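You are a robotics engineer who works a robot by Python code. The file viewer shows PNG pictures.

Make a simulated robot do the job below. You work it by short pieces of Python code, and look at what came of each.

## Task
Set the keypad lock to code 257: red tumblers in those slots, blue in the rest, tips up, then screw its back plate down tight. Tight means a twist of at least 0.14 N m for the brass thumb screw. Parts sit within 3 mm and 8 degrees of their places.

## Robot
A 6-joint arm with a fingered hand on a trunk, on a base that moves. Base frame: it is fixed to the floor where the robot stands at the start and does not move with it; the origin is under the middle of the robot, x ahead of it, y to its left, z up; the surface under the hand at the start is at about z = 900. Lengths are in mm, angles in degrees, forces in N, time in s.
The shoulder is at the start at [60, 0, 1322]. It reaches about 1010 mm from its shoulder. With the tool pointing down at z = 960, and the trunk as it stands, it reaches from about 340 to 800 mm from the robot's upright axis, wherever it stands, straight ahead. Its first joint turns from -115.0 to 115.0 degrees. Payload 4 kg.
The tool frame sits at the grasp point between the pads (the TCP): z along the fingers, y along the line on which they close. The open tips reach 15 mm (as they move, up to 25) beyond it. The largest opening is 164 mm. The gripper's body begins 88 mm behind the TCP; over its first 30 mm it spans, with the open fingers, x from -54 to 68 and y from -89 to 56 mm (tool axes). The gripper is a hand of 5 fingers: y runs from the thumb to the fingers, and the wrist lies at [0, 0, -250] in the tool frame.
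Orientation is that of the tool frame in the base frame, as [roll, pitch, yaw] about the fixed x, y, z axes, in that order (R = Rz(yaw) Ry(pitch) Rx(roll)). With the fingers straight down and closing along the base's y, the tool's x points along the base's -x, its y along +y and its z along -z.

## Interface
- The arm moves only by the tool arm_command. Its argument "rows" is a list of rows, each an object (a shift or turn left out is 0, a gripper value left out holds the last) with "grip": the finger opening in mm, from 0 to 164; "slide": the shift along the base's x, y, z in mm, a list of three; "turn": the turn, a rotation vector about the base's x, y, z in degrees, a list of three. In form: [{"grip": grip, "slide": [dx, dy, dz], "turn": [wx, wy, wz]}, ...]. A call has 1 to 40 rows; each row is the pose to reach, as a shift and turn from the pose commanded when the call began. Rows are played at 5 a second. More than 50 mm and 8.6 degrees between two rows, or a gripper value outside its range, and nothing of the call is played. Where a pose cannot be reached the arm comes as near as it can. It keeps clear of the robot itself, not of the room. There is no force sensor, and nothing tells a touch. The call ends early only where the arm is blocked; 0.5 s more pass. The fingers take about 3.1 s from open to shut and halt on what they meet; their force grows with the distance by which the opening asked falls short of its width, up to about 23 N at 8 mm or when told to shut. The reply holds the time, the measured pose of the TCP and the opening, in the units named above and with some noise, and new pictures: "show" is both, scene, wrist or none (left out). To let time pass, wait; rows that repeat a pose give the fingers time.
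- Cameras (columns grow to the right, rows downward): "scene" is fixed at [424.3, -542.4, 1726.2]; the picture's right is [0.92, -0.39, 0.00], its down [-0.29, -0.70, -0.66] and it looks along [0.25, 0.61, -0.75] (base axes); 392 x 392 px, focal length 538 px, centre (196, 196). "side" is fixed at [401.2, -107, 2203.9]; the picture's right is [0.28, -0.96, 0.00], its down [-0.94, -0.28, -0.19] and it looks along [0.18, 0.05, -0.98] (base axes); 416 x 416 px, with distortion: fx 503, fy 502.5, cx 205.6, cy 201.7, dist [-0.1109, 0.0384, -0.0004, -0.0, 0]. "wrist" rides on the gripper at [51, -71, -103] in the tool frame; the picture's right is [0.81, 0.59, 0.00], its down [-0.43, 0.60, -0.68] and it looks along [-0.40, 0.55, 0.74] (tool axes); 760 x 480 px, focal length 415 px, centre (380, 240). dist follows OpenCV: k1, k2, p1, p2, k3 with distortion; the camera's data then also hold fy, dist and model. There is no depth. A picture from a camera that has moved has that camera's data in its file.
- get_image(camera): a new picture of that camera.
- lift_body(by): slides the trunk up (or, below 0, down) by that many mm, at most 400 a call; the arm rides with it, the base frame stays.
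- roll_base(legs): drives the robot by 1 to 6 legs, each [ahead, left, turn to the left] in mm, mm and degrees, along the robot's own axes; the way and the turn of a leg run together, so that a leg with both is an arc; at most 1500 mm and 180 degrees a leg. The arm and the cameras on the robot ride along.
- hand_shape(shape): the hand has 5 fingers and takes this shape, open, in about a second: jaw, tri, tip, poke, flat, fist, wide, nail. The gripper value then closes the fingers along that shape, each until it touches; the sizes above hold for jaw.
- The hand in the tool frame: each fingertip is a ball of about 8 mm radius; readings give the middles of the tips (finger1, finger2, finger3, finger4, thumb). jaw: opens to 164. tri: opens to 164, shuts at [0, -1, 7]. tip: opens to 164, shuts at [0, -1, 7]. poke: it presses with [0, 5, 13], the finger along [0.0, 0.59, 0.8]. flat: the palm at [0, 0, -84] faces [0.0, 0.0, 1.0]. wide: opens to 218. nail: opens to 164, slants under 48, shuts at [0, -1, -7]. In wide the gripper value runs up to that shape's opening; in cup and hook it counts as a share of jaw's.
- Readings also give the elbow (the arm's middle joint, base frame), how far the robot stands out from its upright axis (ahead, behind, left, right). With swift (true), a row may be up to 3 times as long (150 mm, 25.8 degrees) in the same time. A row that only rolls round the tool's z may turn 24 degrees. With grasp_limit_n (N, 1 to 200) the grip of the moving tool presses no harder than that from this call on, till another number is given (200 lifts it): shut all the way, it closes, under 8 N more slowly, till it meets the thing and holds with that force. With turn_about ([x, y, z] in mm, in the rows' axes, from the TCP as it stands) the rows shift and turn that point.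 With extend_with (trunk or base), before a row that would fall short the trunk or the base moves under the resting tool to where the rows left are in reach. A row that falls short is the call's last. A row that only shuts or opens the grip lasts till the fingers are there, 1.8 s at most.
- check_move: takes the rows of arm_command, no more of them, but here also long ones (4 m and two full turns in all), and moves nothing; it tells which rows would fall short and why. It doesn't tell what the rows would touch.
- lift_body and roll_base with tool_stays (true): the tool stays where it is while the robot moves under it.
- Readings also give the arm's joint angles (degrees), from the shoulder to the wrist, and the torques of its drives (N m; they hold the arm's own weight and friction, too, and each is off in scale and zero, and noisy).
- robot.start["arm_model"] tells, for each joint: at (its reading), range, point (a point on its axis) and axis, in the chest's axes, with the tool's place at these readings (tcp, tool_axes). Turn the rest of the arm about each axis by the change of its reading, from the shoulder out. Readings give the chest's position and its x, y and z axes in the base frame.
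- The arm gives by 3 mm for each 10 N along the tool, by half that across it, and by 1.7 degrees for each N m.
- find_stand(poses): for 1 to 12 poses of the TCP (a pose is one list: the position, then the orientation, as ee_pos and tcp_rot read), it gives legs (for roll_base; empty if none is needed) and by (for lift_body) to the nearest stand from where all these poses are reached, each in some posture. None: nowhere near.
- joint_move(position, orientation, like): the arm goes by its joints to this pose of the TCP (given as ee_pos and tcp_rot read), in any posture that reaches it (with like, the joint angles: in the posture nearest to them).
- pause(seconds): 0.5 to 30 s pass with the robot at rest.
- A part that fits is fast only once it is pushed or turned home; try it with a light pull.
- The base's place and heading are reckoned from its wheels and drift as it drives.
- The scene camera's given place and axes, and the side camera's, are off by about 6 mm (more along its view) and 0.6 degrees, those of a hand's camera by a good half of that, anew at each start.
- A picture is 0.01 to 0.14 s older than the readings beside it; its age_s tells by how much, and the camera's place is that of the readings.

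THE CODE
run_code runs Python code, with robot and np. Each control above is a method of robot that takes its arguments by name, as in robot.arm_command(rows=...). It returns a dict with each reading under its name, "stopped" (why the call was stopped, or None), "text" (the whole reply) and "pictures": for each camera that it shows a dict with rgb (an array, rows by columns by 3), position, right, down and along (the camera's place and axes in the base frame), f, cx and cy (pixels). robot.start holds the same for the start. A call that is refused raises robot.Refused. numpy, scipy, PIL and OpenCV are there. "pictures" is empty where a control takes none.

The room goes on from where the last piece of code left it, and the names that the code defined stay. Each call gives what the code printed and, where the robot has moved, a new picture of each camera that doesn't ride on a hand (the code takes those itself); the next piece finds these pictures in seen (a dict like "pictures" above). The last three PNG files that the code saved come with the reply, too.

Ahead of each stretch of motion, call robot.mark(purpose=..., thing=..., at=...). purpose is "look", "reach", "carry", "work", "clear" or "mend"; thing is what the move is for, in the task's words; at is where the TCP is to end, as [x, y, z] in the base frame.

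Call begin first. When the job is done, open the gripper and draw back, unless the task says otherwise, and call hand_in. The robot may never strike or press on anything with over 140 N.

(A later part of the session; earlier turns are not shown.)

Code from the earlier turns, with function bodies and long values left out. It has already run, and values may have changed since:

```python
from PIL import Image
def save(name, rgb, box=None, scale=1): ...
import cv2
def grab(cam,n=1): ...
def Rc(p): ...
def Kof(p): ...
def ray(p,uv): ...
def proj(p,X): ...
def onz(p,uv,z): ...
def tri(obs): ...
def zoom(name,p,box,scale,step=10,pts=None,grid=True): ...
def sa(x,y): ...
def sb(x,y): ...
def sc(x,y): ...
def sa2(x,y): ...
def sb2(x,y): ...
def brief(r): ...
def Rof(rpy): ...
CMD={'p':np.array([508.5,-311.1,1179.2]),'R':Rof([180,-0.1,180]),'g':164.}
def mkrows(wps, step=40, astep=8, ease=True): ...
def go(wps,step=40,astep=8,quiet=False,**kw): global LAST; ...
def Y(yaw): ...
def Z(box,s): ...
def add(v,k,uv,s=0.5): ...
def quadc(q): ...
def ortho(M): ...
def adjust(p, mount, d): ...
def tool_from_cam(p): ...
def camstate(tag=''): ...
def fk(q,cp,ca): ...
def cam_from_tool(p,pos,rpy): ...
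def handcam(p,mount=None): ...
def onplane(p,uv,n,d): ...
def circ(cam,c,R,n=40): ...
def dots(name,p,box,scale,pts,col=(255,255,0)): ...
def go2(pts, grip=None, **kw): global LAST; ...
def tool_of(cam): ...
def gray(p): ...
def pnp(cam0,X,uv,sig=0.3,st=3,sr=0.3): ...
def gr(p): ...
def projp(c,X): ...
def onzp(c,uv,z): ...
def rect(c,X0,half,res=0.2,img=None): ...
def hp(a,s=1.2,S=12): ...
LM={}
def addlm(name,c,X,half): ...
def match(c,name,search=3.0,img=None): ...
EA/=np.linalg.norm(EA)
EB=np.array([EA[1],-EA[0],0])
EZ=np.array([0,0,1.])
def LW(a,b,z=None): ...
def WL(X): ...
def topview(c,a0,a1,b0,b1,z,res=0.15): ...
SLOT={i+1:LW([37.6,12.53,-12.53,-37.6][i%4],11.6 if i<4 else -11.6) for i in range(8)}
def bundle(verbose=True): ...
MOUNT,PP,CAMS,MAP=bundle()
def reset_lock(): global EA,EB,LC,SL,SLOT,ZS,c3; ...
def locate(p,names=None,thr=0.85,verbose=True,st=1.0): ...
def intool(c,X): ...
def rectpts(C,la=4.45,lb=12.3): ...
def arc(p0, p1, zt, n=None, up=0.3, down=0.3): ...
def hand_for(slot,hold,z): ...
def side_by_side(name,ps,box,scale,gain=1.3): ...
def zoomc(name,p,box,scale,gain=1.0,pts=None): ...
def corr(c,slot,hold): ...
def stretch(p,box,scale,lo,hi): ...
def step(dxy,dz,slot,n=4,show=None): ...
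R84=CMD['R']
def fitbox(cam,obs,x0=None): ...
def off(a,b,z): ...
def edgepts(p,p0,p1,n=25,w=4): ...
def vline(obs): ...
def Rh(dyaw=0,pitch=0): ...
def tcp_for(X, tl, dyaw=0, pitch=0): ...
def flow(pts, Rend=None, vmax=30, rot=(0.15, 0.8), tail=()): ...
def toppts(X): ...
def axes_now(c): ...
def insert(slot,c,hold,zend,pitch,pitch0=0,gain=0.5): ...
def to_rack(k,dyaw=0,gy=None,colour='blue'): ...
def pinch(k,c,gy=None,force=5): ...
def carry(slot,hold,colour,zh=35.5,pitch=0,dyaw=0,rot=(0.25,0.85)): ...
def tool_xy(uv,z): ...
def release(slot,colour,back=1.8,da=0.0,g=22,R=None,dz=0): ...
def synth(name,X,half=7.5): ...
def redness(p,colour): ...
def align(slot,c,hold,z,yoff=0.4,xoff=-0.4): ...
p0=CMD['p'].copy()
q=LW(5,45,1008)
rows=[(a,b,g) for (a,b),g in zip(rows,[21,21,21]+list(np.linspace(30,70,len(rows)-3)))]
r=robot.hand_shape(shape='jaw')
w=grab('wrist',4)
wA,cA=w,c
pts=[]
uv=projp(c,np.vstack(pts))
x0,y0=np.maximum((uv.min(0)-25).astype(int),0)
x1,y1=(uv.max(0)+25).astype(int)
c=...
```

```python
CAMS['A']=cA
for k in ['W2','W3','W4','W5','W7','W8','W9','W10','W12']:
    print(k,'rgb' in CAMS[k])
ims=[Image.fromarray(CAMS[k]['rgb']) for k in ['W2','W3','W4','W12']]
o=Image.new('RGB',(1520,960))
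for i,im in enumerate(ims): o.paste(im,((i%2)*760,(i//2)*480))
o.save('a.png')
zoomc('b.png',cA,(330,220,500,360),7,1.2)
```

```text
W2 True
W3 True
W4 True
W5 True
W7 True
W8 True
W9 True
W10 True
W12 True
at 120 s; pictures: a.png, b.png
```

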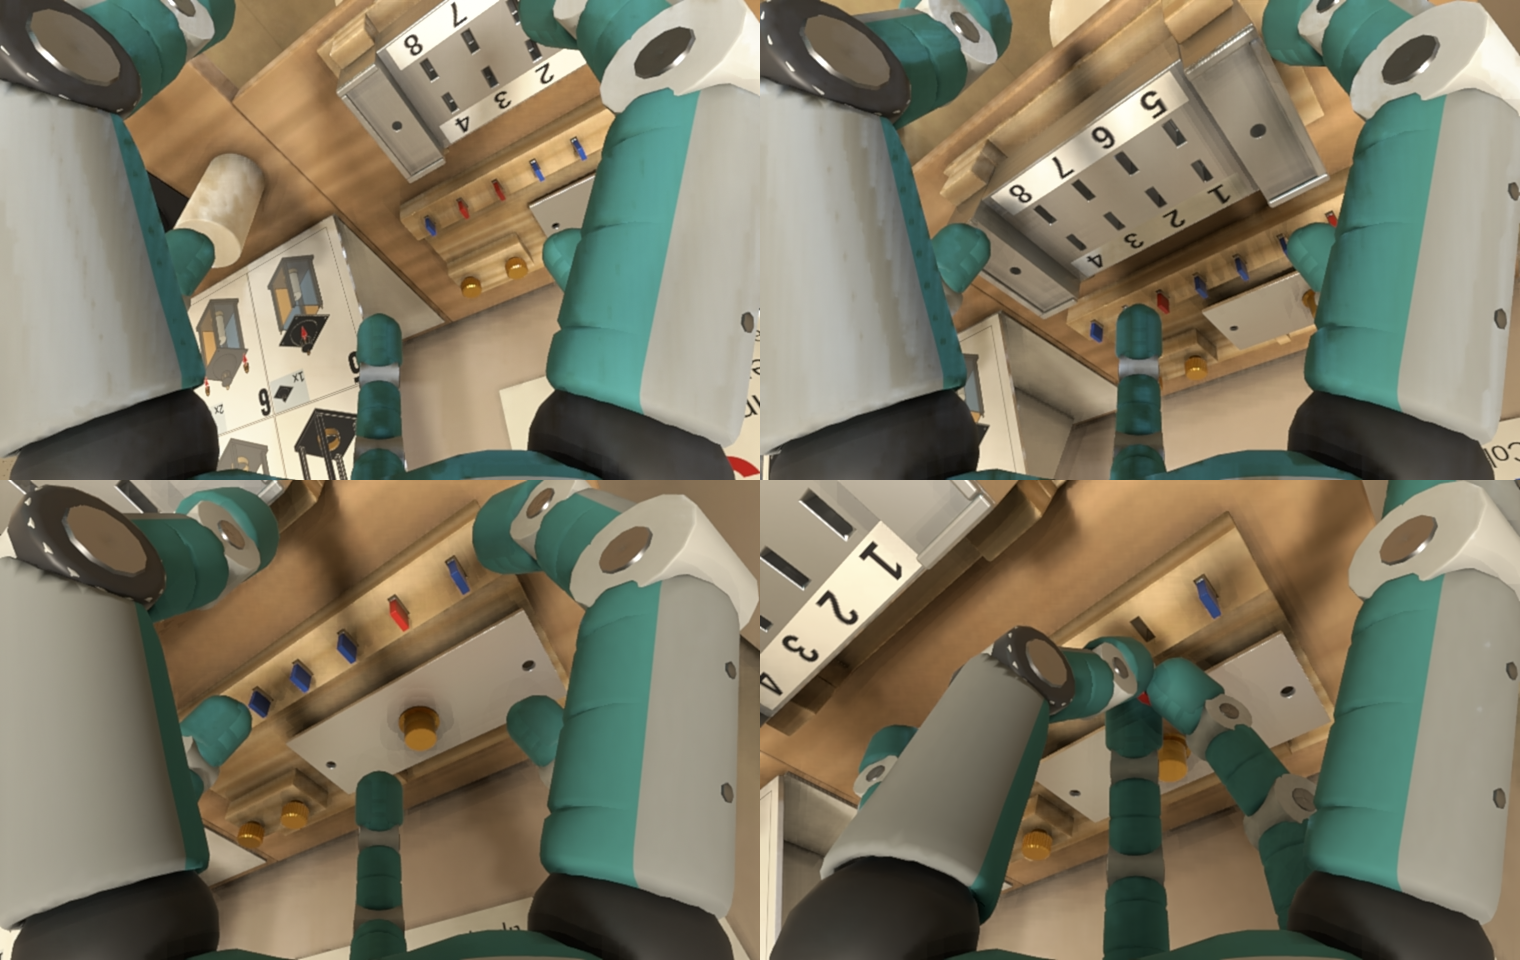

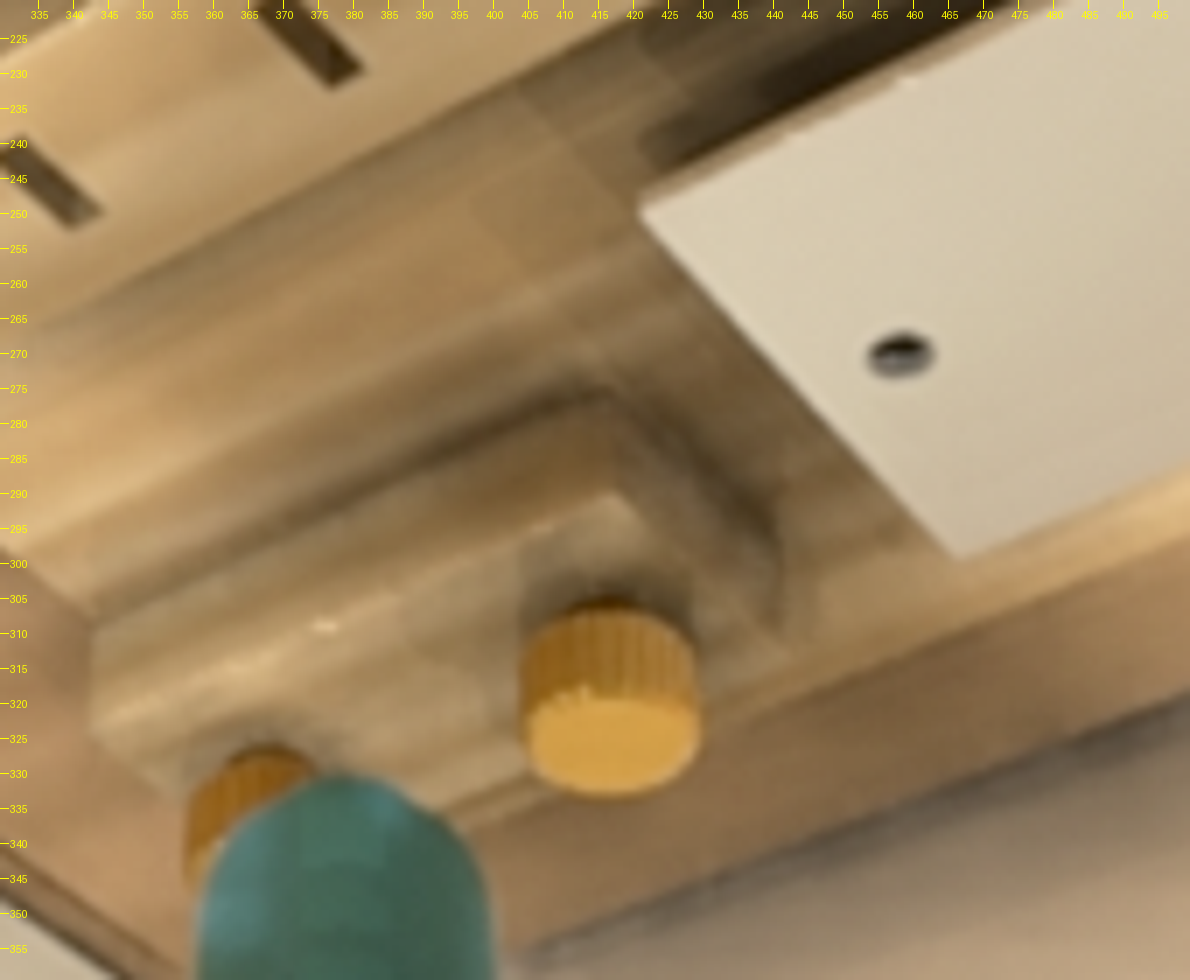

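```python
t1=topview(CAMS['W4'],-50,135,130,215,916,res=0.15)
t2=topview(CAMS['W3'],-95,95,-45,45,962.3,res=0.15)
o=Image.new('RGB',(max(t1.width,t2.width),t1.height+t2.height));o.paste(t1,(0,0));o.paste(t2,(0,t1.height));o.save('a.png')
def circ(X,r,n=12): 
    t=np.linspace(0,2*np.pi,n,endpoint=False);return np.array(X)+r*(np.cos(t)[:,None]*EA+np.sin(t)[:,None]*EB)
K=MAP['knob'];Kb=K.copy();Kb[2]=916
zoomc('b.png',CAMS['W4'],(380,205,460,285),11,1.4,pts=projp(CAMS['W4'],np.vstack([circ(K,10),circ(Kb,10)])))
S=MAP['sc1'];Sb=S-12*EZ
zoomc('c.png',cA,(390,290,445,345),15,1.2,pts=projp(cA,np.vstack([circ(S,8),circ(Sb,8)])))
```

```text
at 120 s; pictures: a.png, b.png, c.png
```

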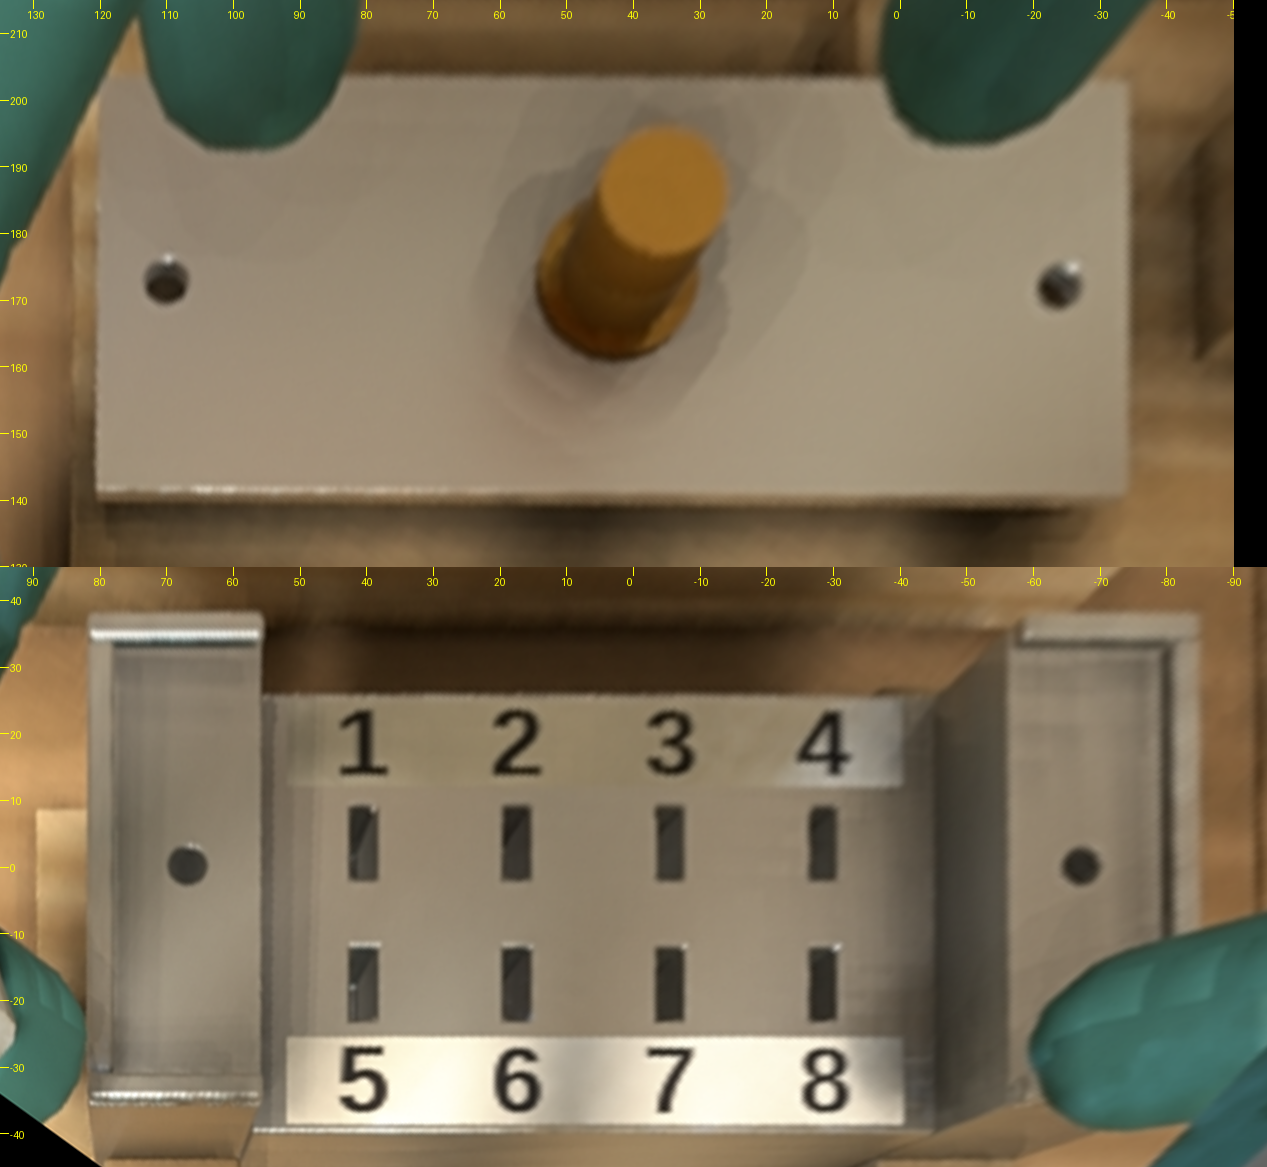

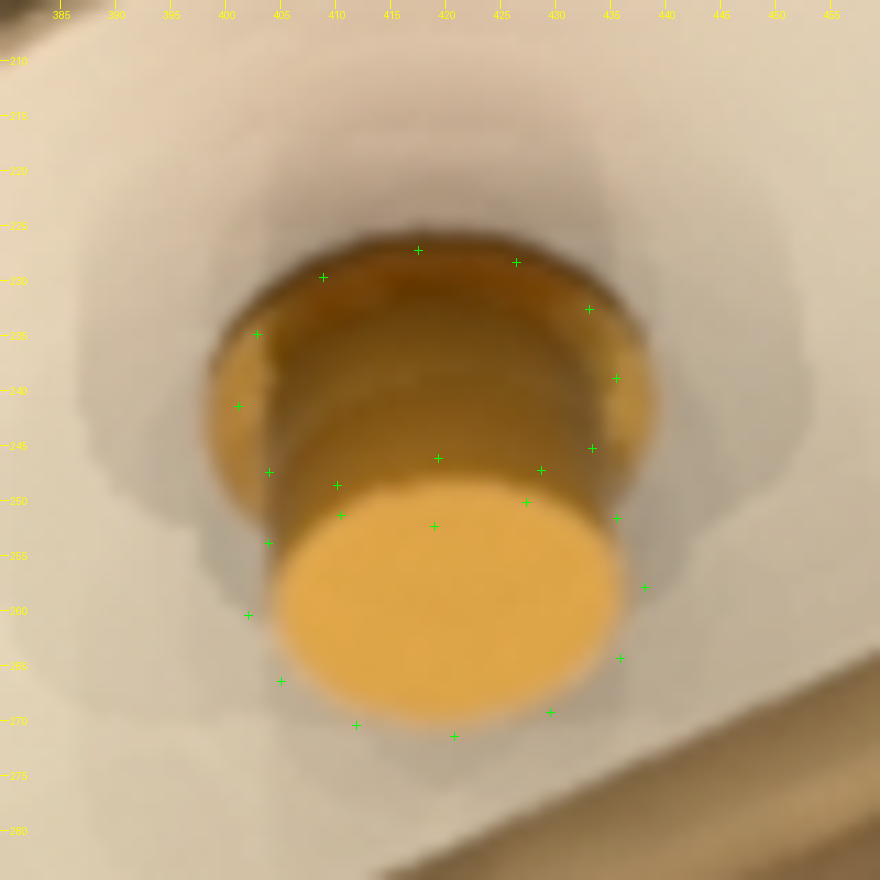

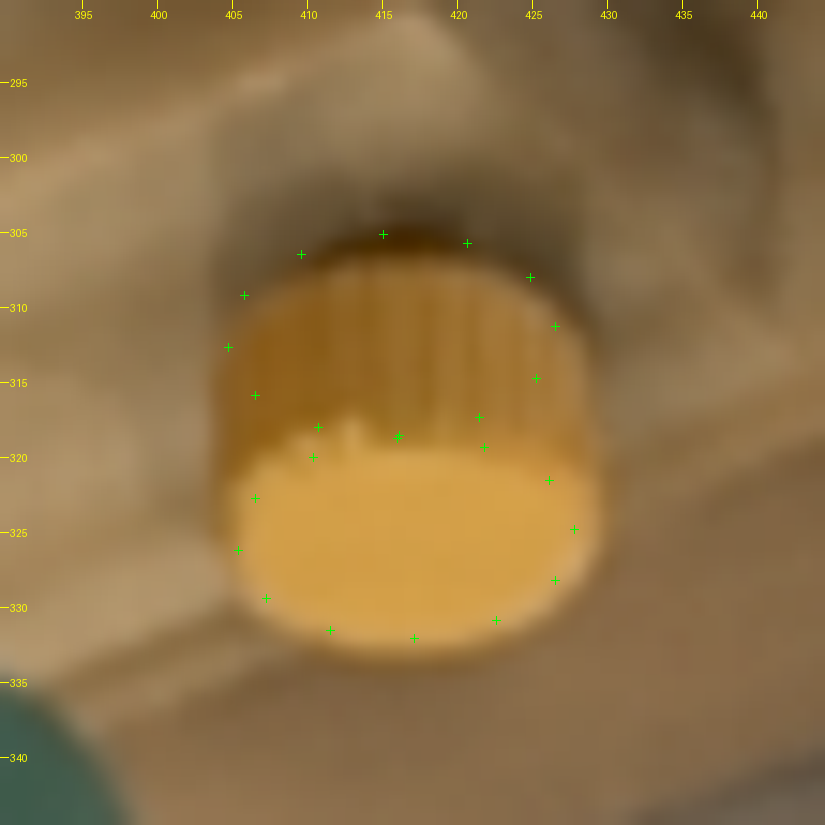

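```python
K=MAP['knob'].copy();K[:2]=(MAP['pL'][:2]+MAP['pR'][:2])/2;print(K,WL(K))
q=K.copy();q[2]=953
robot.mark(purpose='reach',thing='back plate',at=[q[0],q[1],936])
rows=flow([LW(25,120,1000),LW(41,167,975),q],None,vmax=20)
n=len(rows);print(n)
rows=[(a,b,44) for (a,b) in rows]
r=go2(rows)
w=grab('wrist',4);c=locate(w);print('knob in tool',intool(c,K).round(2))
save('b.png',w['rgb'])
```

```text
[793.428432   -16.68688461 931.57255872] [ 43.40157762 172.33268163 931.57255872]
12
cmd [793.4 -16.7 953. ] got [793.1, -16.2, 954.1] [-179.8, 0.1, 83.9] grip 42.9 t 122.4 
 tips [[19.5, -6.2, 4.0], [13.2, 16.4, 3.4], [-12.8, 16.8, 4.3], [-20.5, -7.3, 4.0], [-0.5, -27.1, 5.2]] 
 tq [0.97, -26.6, 0.46, -7.55, 0.16, -0.46, -0.2]
located [793.39 -15.74 954.5 ] [-179.99    0.22   83.91] -cmd [-0.04  0.95  1.5 ] corr [-1.04  0.9  -1.09  0.03  0.01 -0.02] {'k6': [0.0, -0.3]}
knob in tool [-0.85  0.14 22.93]
at 122 s; pictures: scene, side, b.png
```

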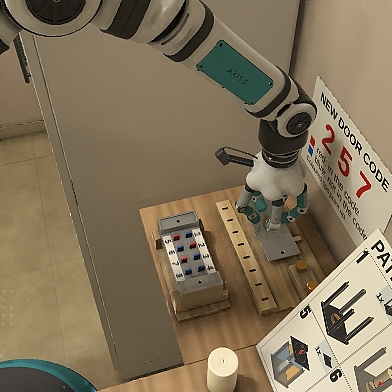

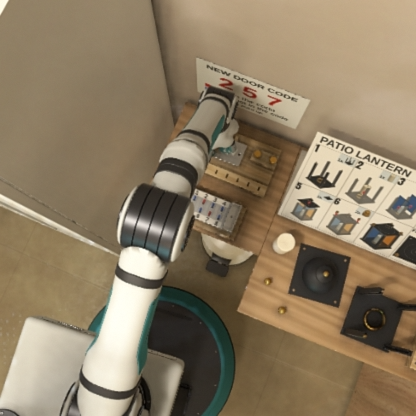

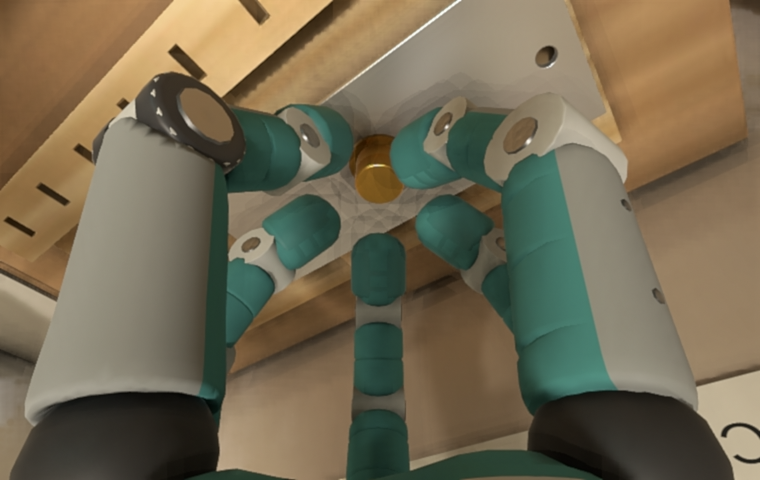

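```python
rr=robot.get_image(camera='wrist');print({k:rr.get(k) for k in ('t','grip_width','fingertips','ee_pos')})
w=grab('wrist',4);c=locate(w,thr=0.7);print('knob in tool',intool(c,K).round(2))
wK,cK=w,c
zoomc('a.png',w,(330,110,440,230),8,1.2,pts=projp(c,circ(K,9)))
zoomc('c.png',w,(510,25,580,90),12,1.2,pts=projp(c,circ(MAP['pL'],3.3)))
save('b.png',w['rgb'])
```

```text
{'t': None, 'grip_width': None, 'fingertips': None, 'ee_pos': None}
located [793.43 -16.5  953.87] [-179.99    0.23   83.88] -cmd [-0.    0.19  0.87] corr [-0.98  0.19 -1.73  0.02  0.01 -0.05] {'pLm': [-0.1, 0.2], 'k3': [0.2, -0.2], 'k6': [-0.1, -0.3]}
knob in tool [-1.00e-01  2.00e-02  2.23e+01]
at 122 s; pictures: a.png, c.png, b.png
```

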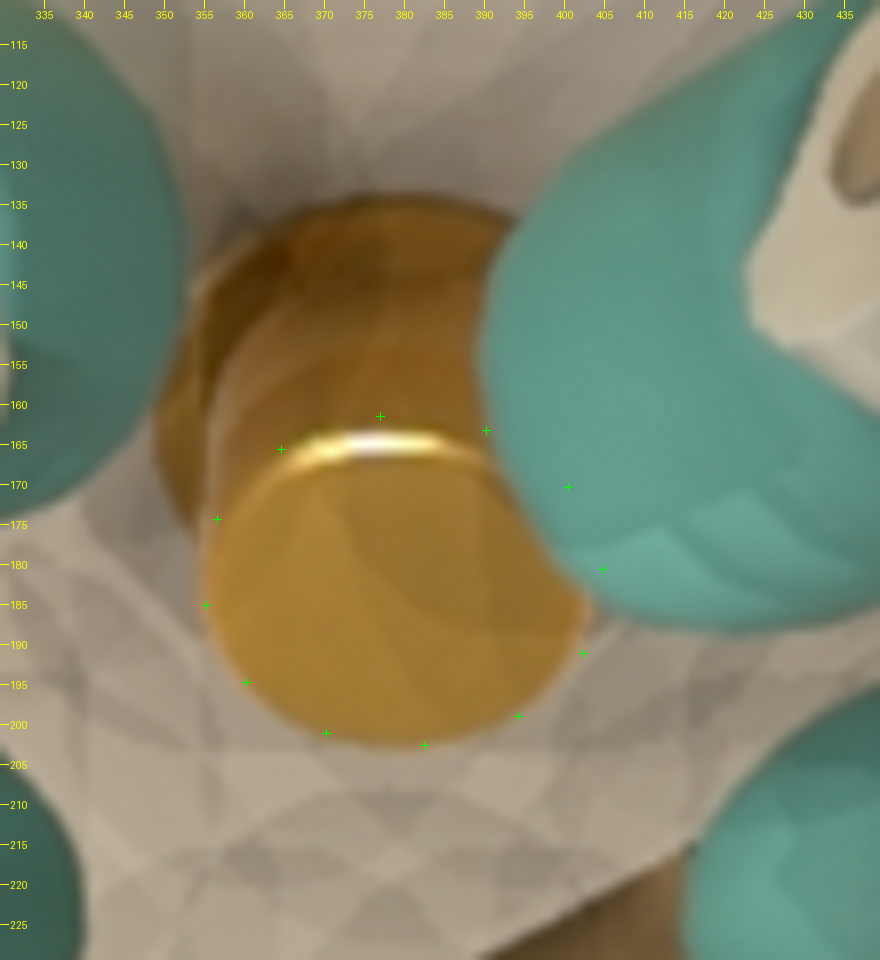

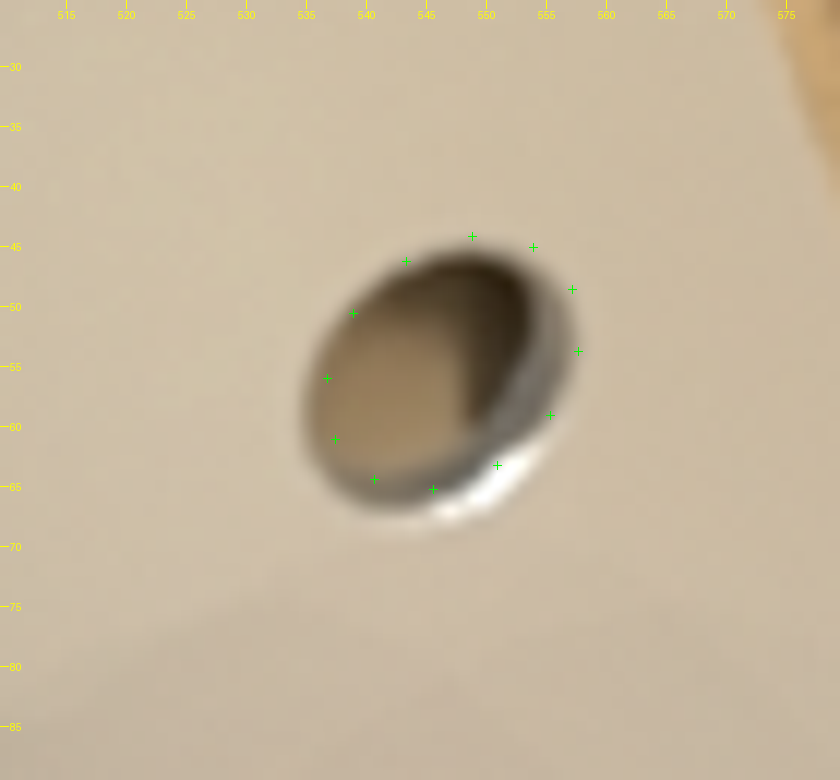

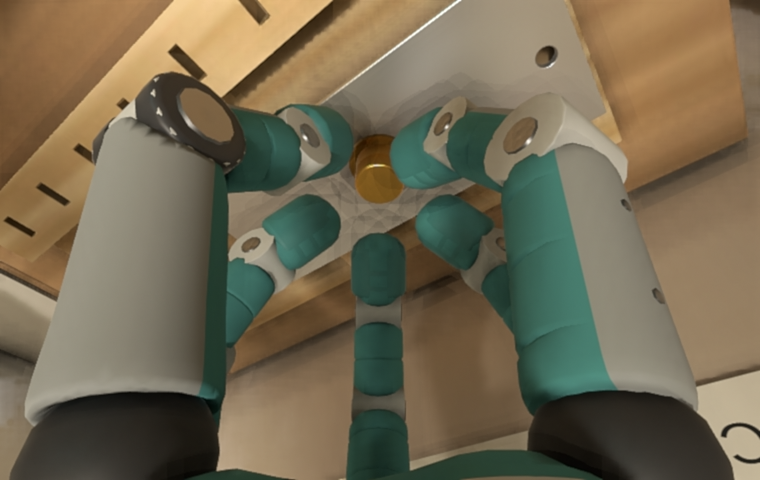

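```python
q=CMD['p'].copy();q[2]=935.3
robot.mark(purpose='reach',thing='back plate',at=q.tolist())
r=go2([(q+11*EZ,None),(q+4*EZ,None),(q,None),(q,None,0),(q,None,0)],grasp_limit_n=20)
w=grab('wrist',4);c=locate(w,thr=0.7);print('knob in tool',intool(c,K).round(2))
wG,cG=w,c
save('b.png',w['rgb'])
```

```text
cmd [793.4 -16.7 935.3] got [791.5, -16.2, 935.9] [-179.9, 0.1, 83.9] grip 9.7 t 125.5 
 tips [[13.0, -4.1, 7.0], [8.7, 12.0, 7.2], [-8.8, 12.1, 7.4], [-12.6, -4.1, 6.3], [0.6, -12.4, 7.3]] 
 tq [1.18, -26.53, 0.58, -7.76, 0.21, -0.59, -0.18]
located [792.13 -17.26 935.52] [1.7987e+02 1.1000e-01 8.3980e+01] -cmd [-1.3  -0.57  0.22] corr [-0.33 -0.47 -0.43 -0.01  0.   -0.04] {'pLm': [-0.2, 0.4], 'k3': [0.2, -0.5], 'k5': [-0.3, -0.0], 'k4': [0.0, -0.2], 'k6': [0.1, 0.3]}
knob in tool [0.71 1.22 3.95]
at 125 s; pictures: scene, side, b.png
```

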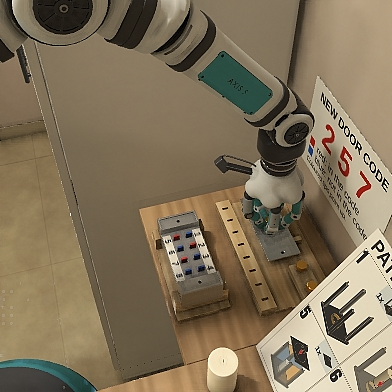

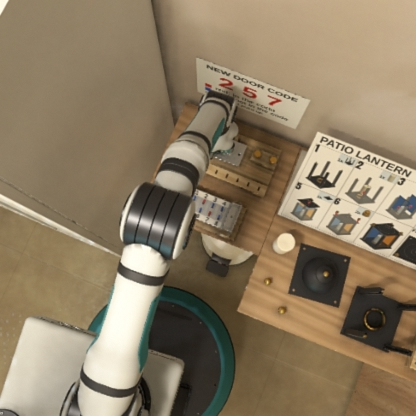

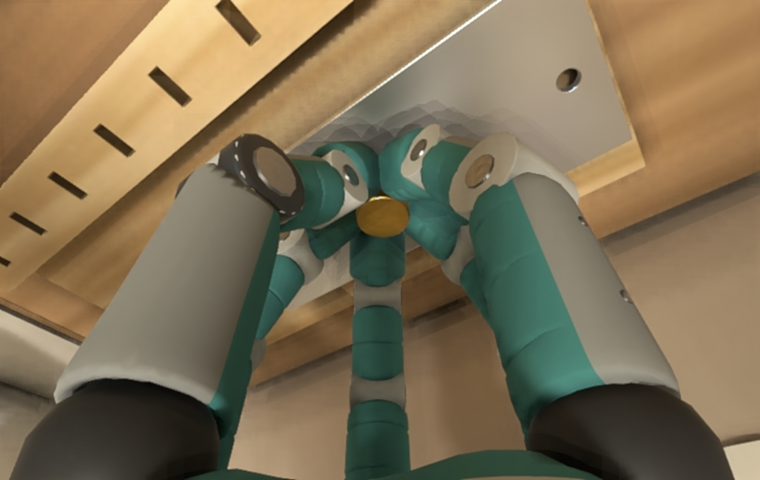

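```python
p0=CMD['p'].copy()
q=LW(-0.3,0,995)
robot.mark(purpose='carry',thing='back plate',at=[q[0],q[1],984.8])
rows=flow([p0+15*EZ,LW(41,163,975),LW(25,105,1003),LW(5,25,1003),LW(0,3,998),q],None,vmax=25)
print(len(rows))
r=go2(rows)
w=grab('wrist',4);wP=w
save('b.png',w['rgb'])
```

```text
14
cmd [617.6 -42.9 995. ] got [617.0, -41.1, 993.9] [-179.9, 0.1, 83.9] grip 9.8 t 128.8 
 tips [[13.0, -4.1, 7.0], [10.3, 12.3, 7.2], [-8.8, 12.1, 7.4], [-12.6, -4.1, 6.3], [-0.9, -10.7, 5.3]] 
 tq [1.06, -21.08, 0.67, -6.28, 0.11, -0.53, -0.21]
at 129 s; pictures: scene, side, b.png
```

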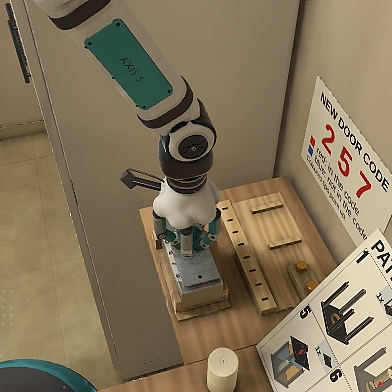

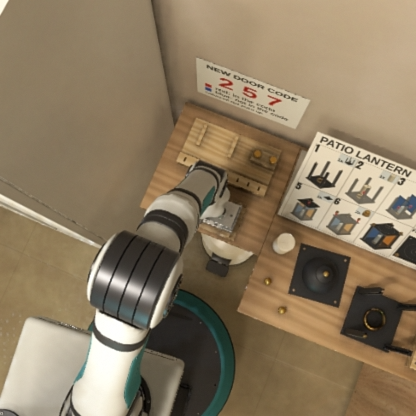

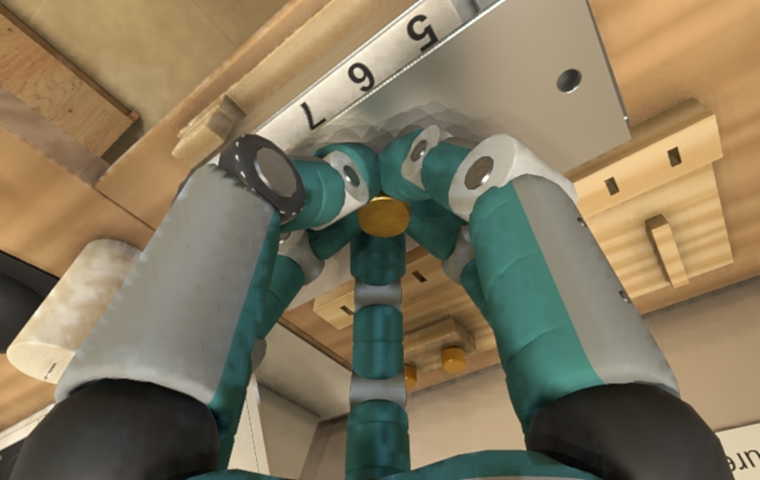

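```python
LM_old={k:LM.pop(k) for k in ('pLm','pRm') if k in LM}
c=locate(wP);cP=c
def edge_pts(p,P0,P1,n=14,half=5,sign=0):
    g=cv2.GaussianBlur(p['rgb'].astype(np.float32),(0,0),0.7)
    P0=np.array(P0,float);P1=np.array(P1,float);d=(P1-P0)/np.linalg.norm(P1-P0);nn=np.array([-d[1],d[0]]);out=[]
    for t in np.linspace(0,1,n):
        s=np.arange(-half,half+.01,0.1);Q=P0+(P1-P0)*t+s[:,None]*nn
        v=np.mean([cv2.remap(g,(Q[:,0]+k*d[0]).astype(np.float32)[None],(Q[:,1]+k*d[1]).astype(np.float32)[None],cv2.INTER_CUBIC)[0] for k in (-1,0,1)],0)
        gr_=np.linalg.norm(v[6:]-v[:-6],axis=1);i=gr_.argmax();out.append(Q[i+3])
    return np.array(out)
tG,RG=tool_of(cG);tP,RP=tool_of(cP)
for nm,cc,zz in (('G',cG,916.0),('P',cP,916.0+tP[2]-tG[2])):
    e1=edge_pts(cc,(590,6),(630,130));e2=edge_pts(cc,(625,143),(570,170))
    print(nm,'end',np.array([WL(onzp(cc,u,zz)) for u in e1])[::2,:2].round(1).tolist())
    print(nm,'far',np.array([WL(onzp(cc,u,zz)) for u in e2])[::2,:2].round(1).tolist())
t1=topview(cG,-50+43.4-43,135,130,215,916,res=0.15)
t2=topview(cP,-93.4,91.6,-42.3,42.7,916.0+tP[2]-tG[2],res=0.15)
o=Image.new('RGB',(max(t1.width,t2.width),t1.height+t2.height));o.paste(t1,(0,0));o.paste(t2,(0,t1.height));o.save('a.png')
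side_by_side('b.png',[wG,wP],(540,50,650,160),6,1.0)
print(WL(tG),WL(tP))
```

```text
located [617.96 -41.85 996.07] [179.95   0.18  84.03] -cmd [0.37 1.05 1.07] corr [ 0.79  0.58 -0.25 -0.   -0.01  0.02] {'d5': [-0.0, -0.1], 'd6': [-0.0, -0.0], 'd7': [0.1, 0.1], 'k0': [-0.3, 0.1], 'k1': [-0.0, 0.1], 'k5': [0.5, -0.1]}
G end [[121.0, 157.0], [121.1, 162.7], [121.0, 168.6], [121.0, 175.0], [121.1, 181.7], [121.1, 188.9], [121.0, 196.5]]
G far [[117.6, 203.9], [115.0, 203.8], [112.3, 204.0], [109.6, 204.0], [106.8, 203.9], [104.0, 203.8], [101.1, 203.7]]
P end [[78.5, -14.1], [78.4, -8.5], [78.2, -2.6], [79.0, 4.0], [79.0, 10.7], [77.9, 17.5], [77.8, 25.1]]
P far [[75.7, 32.5], [73.0, 32.6], [70.4, 32.7], [67.6, 32.6], [64.9, 32.8], [62.0, 32.4], [59.2, 32.7]]
[ 42.70112208 171.09927662 935.52376601] [7.82290875e-01 2.65218995e-01 9.96071771e+02]
at 129 s; pictures: a.png, b.png
```

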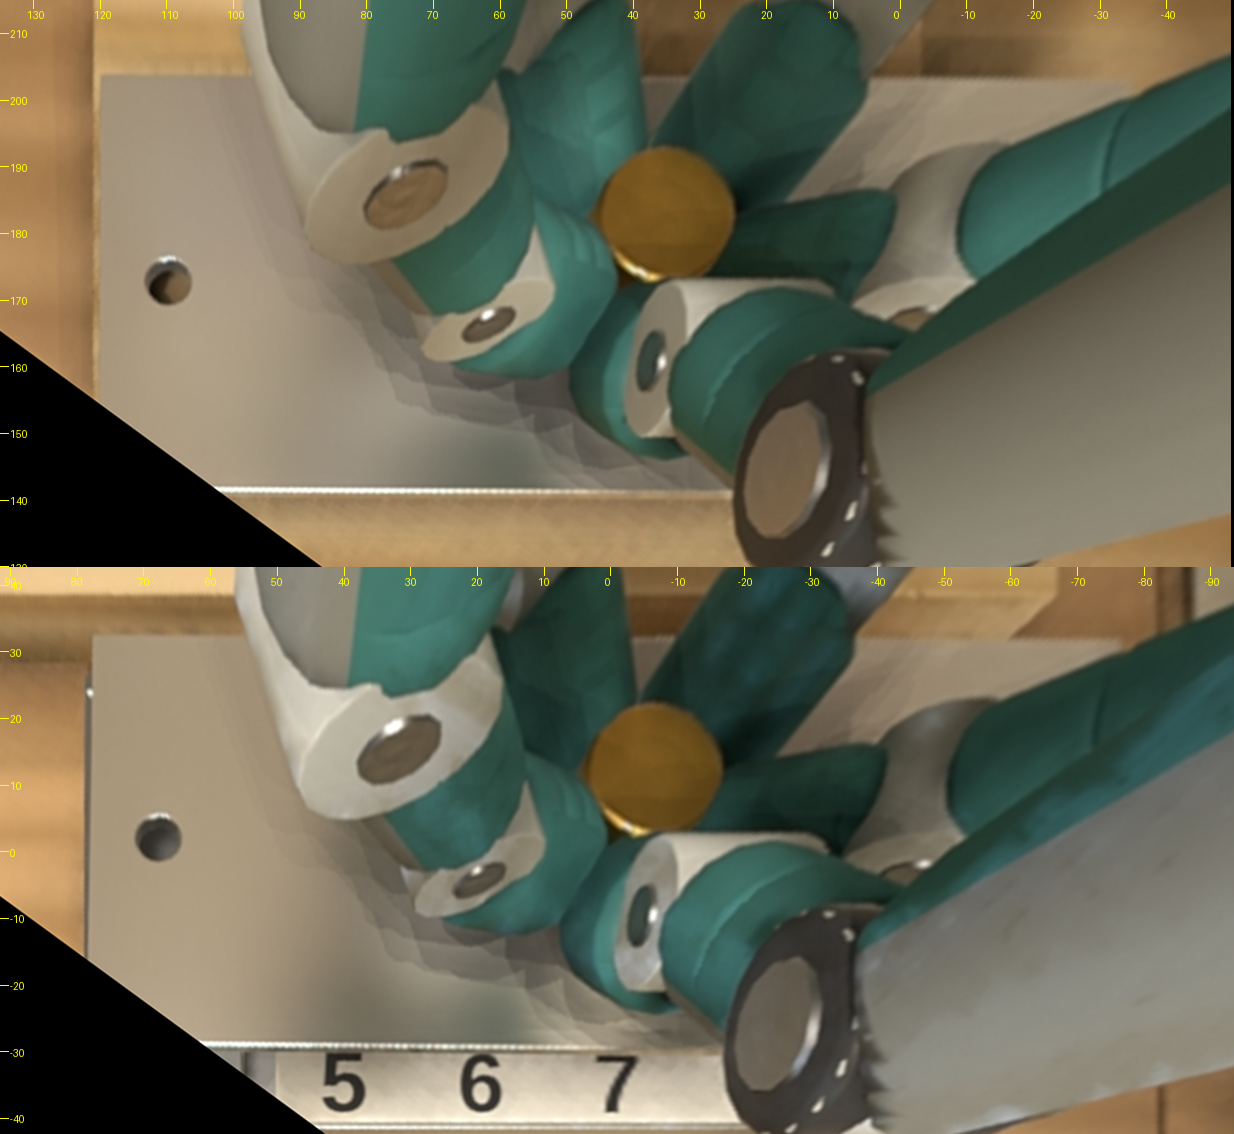

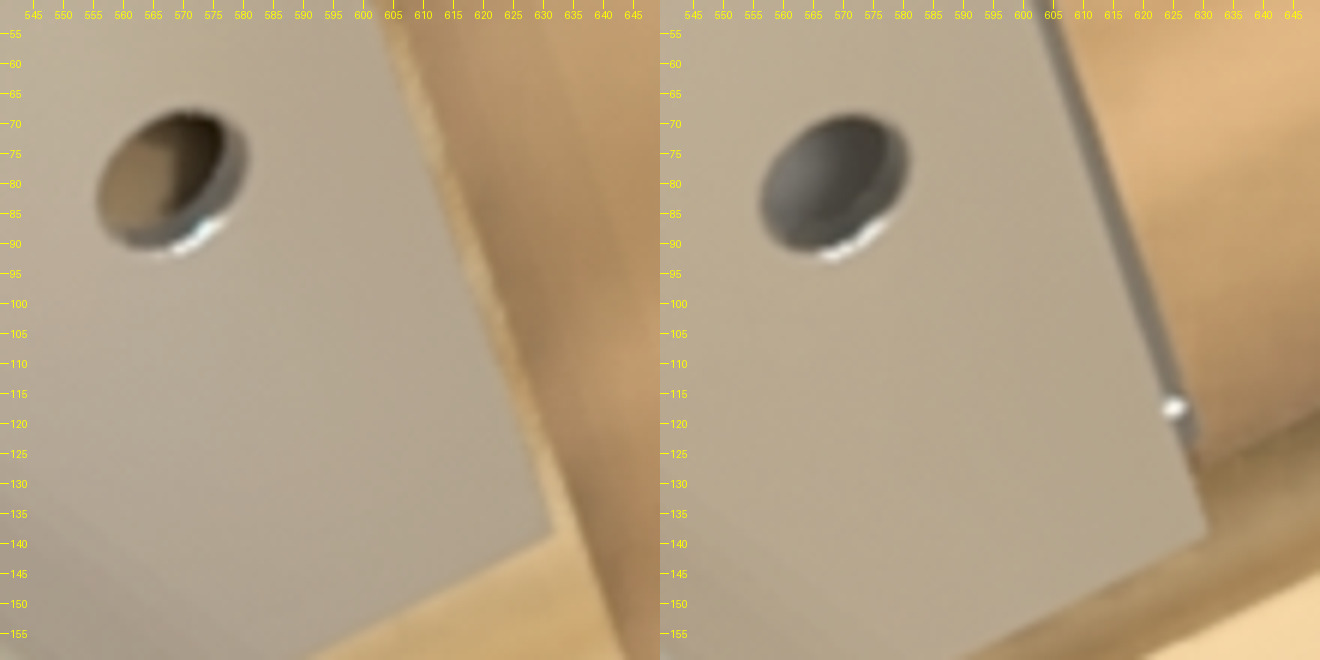

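```python
q=LW(-0.3,-1.45,989.5)-np.array([-0.2,0.7,1.0])
r=go2([(q+2.5*EZ,Rh(0.2)),(q,None)])
w=grab('wrist',4);c=locate(w);cP=c;tP,RP=tool_of(c);print(WL(tP))
t2=topview(cP,-93.4,91.6,-42.3,42.7,916.0+tP[2]-tG[2],res=0.15);t2.save('a.png')
def hole_c(cc,zz,guess):
    X=np.array(guess,float);im=np.array(topview(cc,X[0]-6,X[0]+6,X[1]-6,X[1]+6,zz,res=0.05))
    return im
e2=edge_pts(c,(625,143),(570,170));print('far',np.array([WL(onzp(c,u,916.0+tP[2]-tG[2])) for u in e2])[::2,:2].round(1).tolist())
zoomc('b.png',w,(420,0,660,160),5,1.0)
```

```text
cmd [616.3 -43.5 988.5] got [616.2, -41.6, 989.7] [-179.9, 0.1, 83.9] grip 9.8 t 129.4 
 tips [[13.0, -4.1, 7.0], [10.3, 12.3, 7.2], [-8.8, 12.1, 7.4], [-12.6, -4.1, 6.3], [-0.9, -10.7, 5.3]] 
 tq [0.72, -20.93, 0.37, -6.07, 0.11, -0.49, -0.17]
located [617.03 -42.65 989.88] [1.7989e+02 1.5000e-01 8.3980e+01] -cmd [0.69 0.81 1.38] corr [ 0.11 -0.39 -0.19 -0.02  0.    0.  ] {'k0': [-0.2, -0.2], 'k1': [-0.0, 0.1], 'k5': [0.2, 0.2]}
[-9.96424440e-02 -5.77169866e-01  9.89881114e+02]
far [[74.8, 32.1], [72.2, 32.1], [69.5, 32.1], [66.7, 31.9], [64.0, 32.1], [61.1, 32.1], [58.3, 32.0]]
at 129 s; pictures: scene, side, a.png, b.png
```

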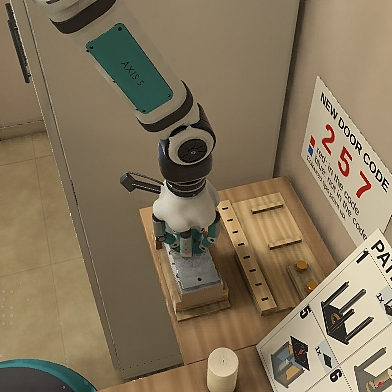

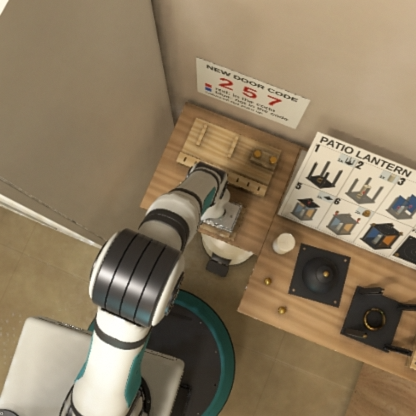

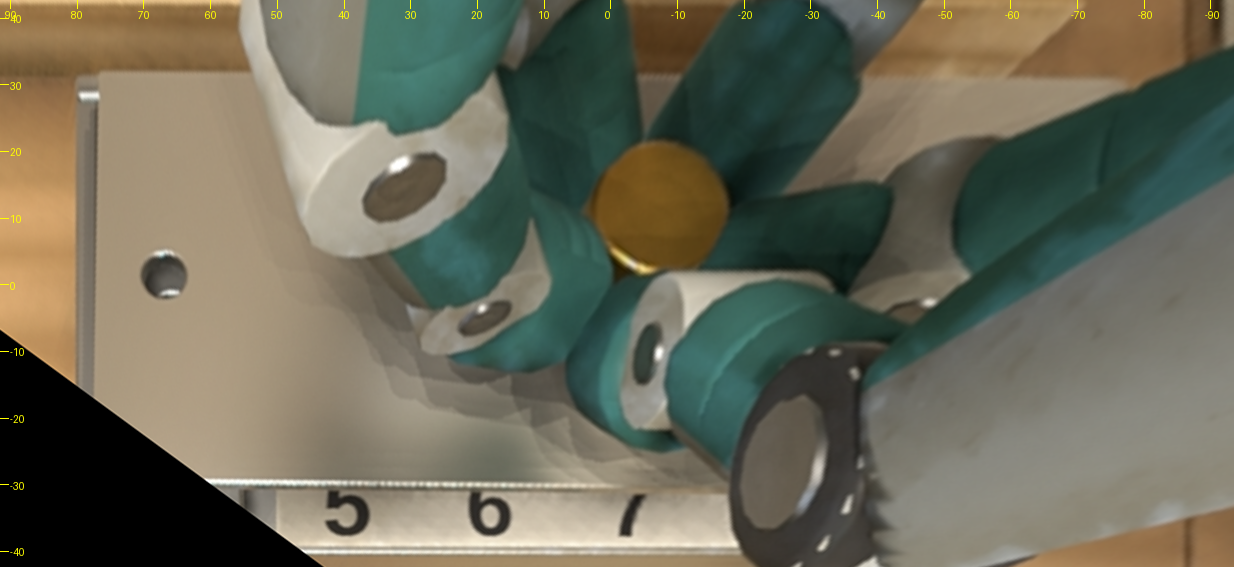

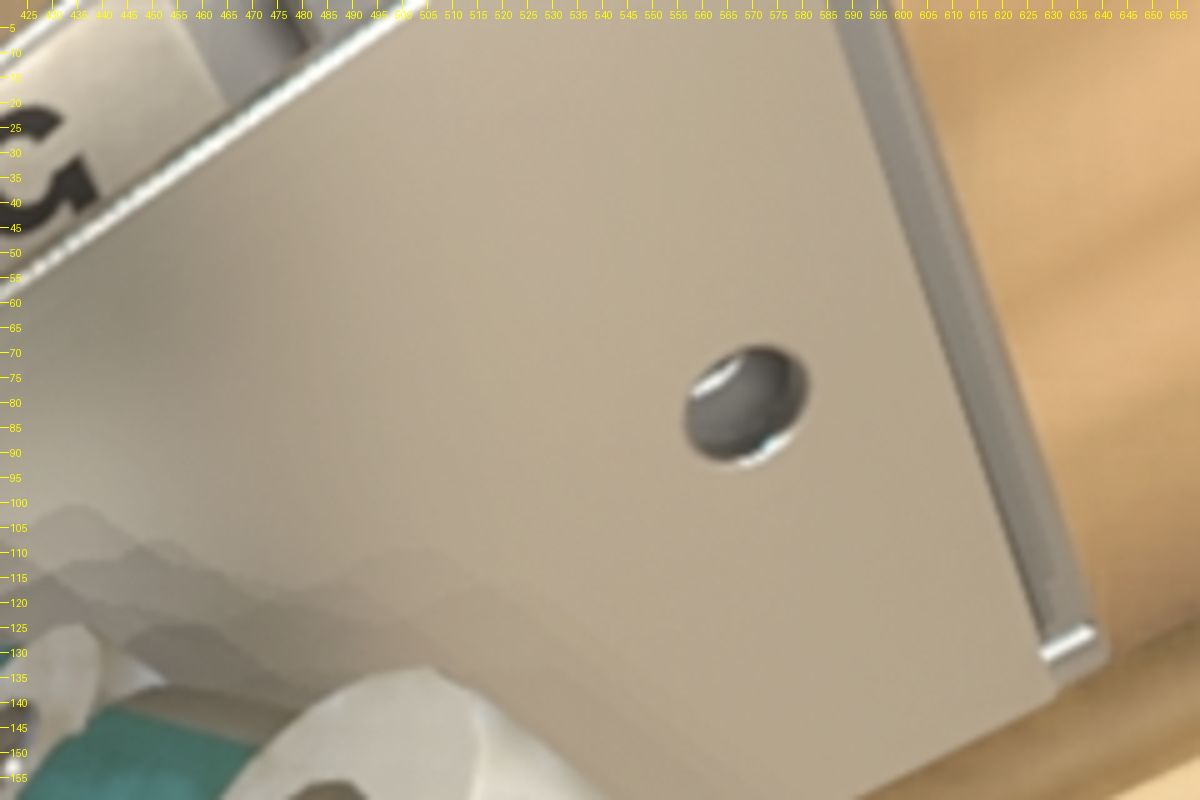

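```python
for k in ('d5','d6','d7'): print(k,WL(LM[k]['X']).round(2),LM[k]['half'])
def tv(c,a0,a1,b0,b1,z,res):
    aa,bb=np.meshgrid(np.arange(a1,a0,-res),np.arange(b1,b0,-res));P=LW(0,0,z)+aa.reshape(-1,1)*EA+bb.reshape(-1,1)*EB
    C=(P-c['position'])@Rc(c).T;u=c['f']*C[:,0]/C[:,2]+c['cx']+PP[0];v=c['f']*C[:,1]/C[:,2]+c['cy']+PP[1]
    return cv2.remap(c['rgb'],u.reshape(aa.shape).astype(np.float32),v.reshape(aa.shape).astype(np.float32),cv2.INTER_CUBIC)
def shift_ab(c,cref,a0,a1,b0,b1,z,s=2.5,res=0.1):
    # where the reference patch appears in camera c (a,b offset)
    T=cv2.cvtColor(tv(cref,a0,a1,b0,b1,z,res),cv2.COLOR_RGB2GRAY).astype(np.float32)
    I=cv2.cvtColor(tv(c,a0-s,a1+s,b0-s,b1+s,z,res),cv2.COLOR_RGB2GRAY).astype(np.float32)
    m=cv2.matchTemplate(I,T,cv2.TM_CCOEFF_NORMED);j,i=np.unravel_index(m.argmax(),m.shape)
    return round(s-i*res,2),round(s-j*res,2),round(float(m.max()),2)
zl=LM['d5']['X'][2]
for a in (40,17.5,-5):
    print(a,shift_ab(cP,CAMS['W3'],a-6,a+6,-38,-30.5,zl))
t1=topview(cP,-20,60,-45,-20,zl,res=0.08);t2=topview(CAMS['W3'],-20,60,-45,-20,zl,res=0.08)
o=Image.new('RGB',(t1.width,t1.height*2));o.paste(t1,(0,0));o.paste(t2,(0,t1.height));o.save('a.png')
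```

```text
d5 [ 37.6  -27.   949.82] 5.8
d6 [ 12.53 -27.   949.82] 5.8
d7 [-12.53 -27.   949.82] 5.8
40 (np.float64(-0.1), np.float64(0.3), 0.81)
17.5 (np.float64(0.3), np.float64(0.2), 0.86)
-5 (np.float64(0.5), np.float64(0.0), 0.85)
at 129 s; pictures: a.png
```

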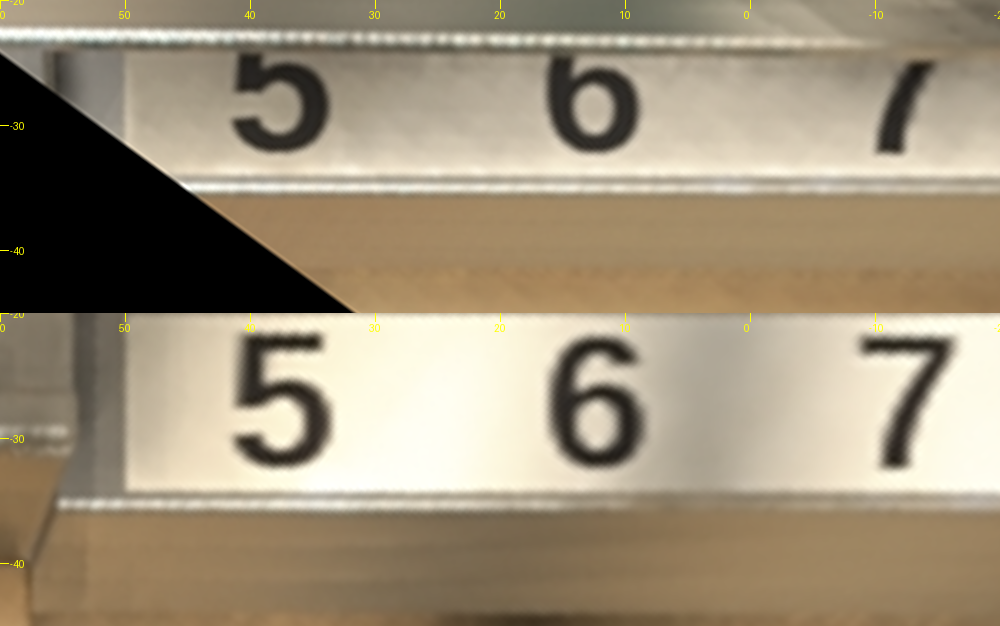

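```python
q=CMD['p']-0.6*EB+0.15*EA;q[2]=983.8
r=go2([(q+3.6*EZ,Rh(0.55)),(q+1.7*EZ,None),(q,None)])
w=grab('wrist',4);c=locate(w);cP=c;tP,RP=tool_of(c);print(WL(tP))
t2=topview(cP,-93.4,91.6,-42.3,42.7,965.3,res=0.15);t2.save('a.png')
for a in (37.5,12.5): print(a,shift_ab(cP,CAMS['W3'],a-6,a+6,-37,-30.5,zl))
side_by_side('b.png',[wP,w],(540,50,660,160),6,1.0)
save('c.png',w['rgb'])
```

```text
cmd [615.8 -43.2 983.8] got [616.1, -41.8, 983.7] [-179.9, 0.0, 84.5] grip 9.8 t 130.4 
 tips [[13.0, -4.1, 7.0], [9.8, 13.5, 7.5], [-8.8, 12.1, 7.4], [-12.6, -4.1, 6.3], [-0.9, -10.7, 5.3]] 
 tq [1.45, -19.71, 0.43, -5.37, 0.23, -0.34, -0.23]
located [616.44 -42.32 984.39] [179.85   0.27  84.53] -cmd [0.68 0.93 0.59] corr [ 0.4   0.03  0.55  0.   -0.02 -0.  ] {'k0': [0.1, 0.0], 'k1': [0.0, 0.1], 'k5': [-0.1, -0.1]}
[ 1.61794260e-01 -1.20157874e+00  9.84388363e+02]
37.5 (np.float64(0.1), np.float64(0.3), 0.84)
12.5 (np.float64(0.3), np.float64(0.3), 0.83)
at 130 s; pictures: scene, side, a.png, b.png, c.png
```

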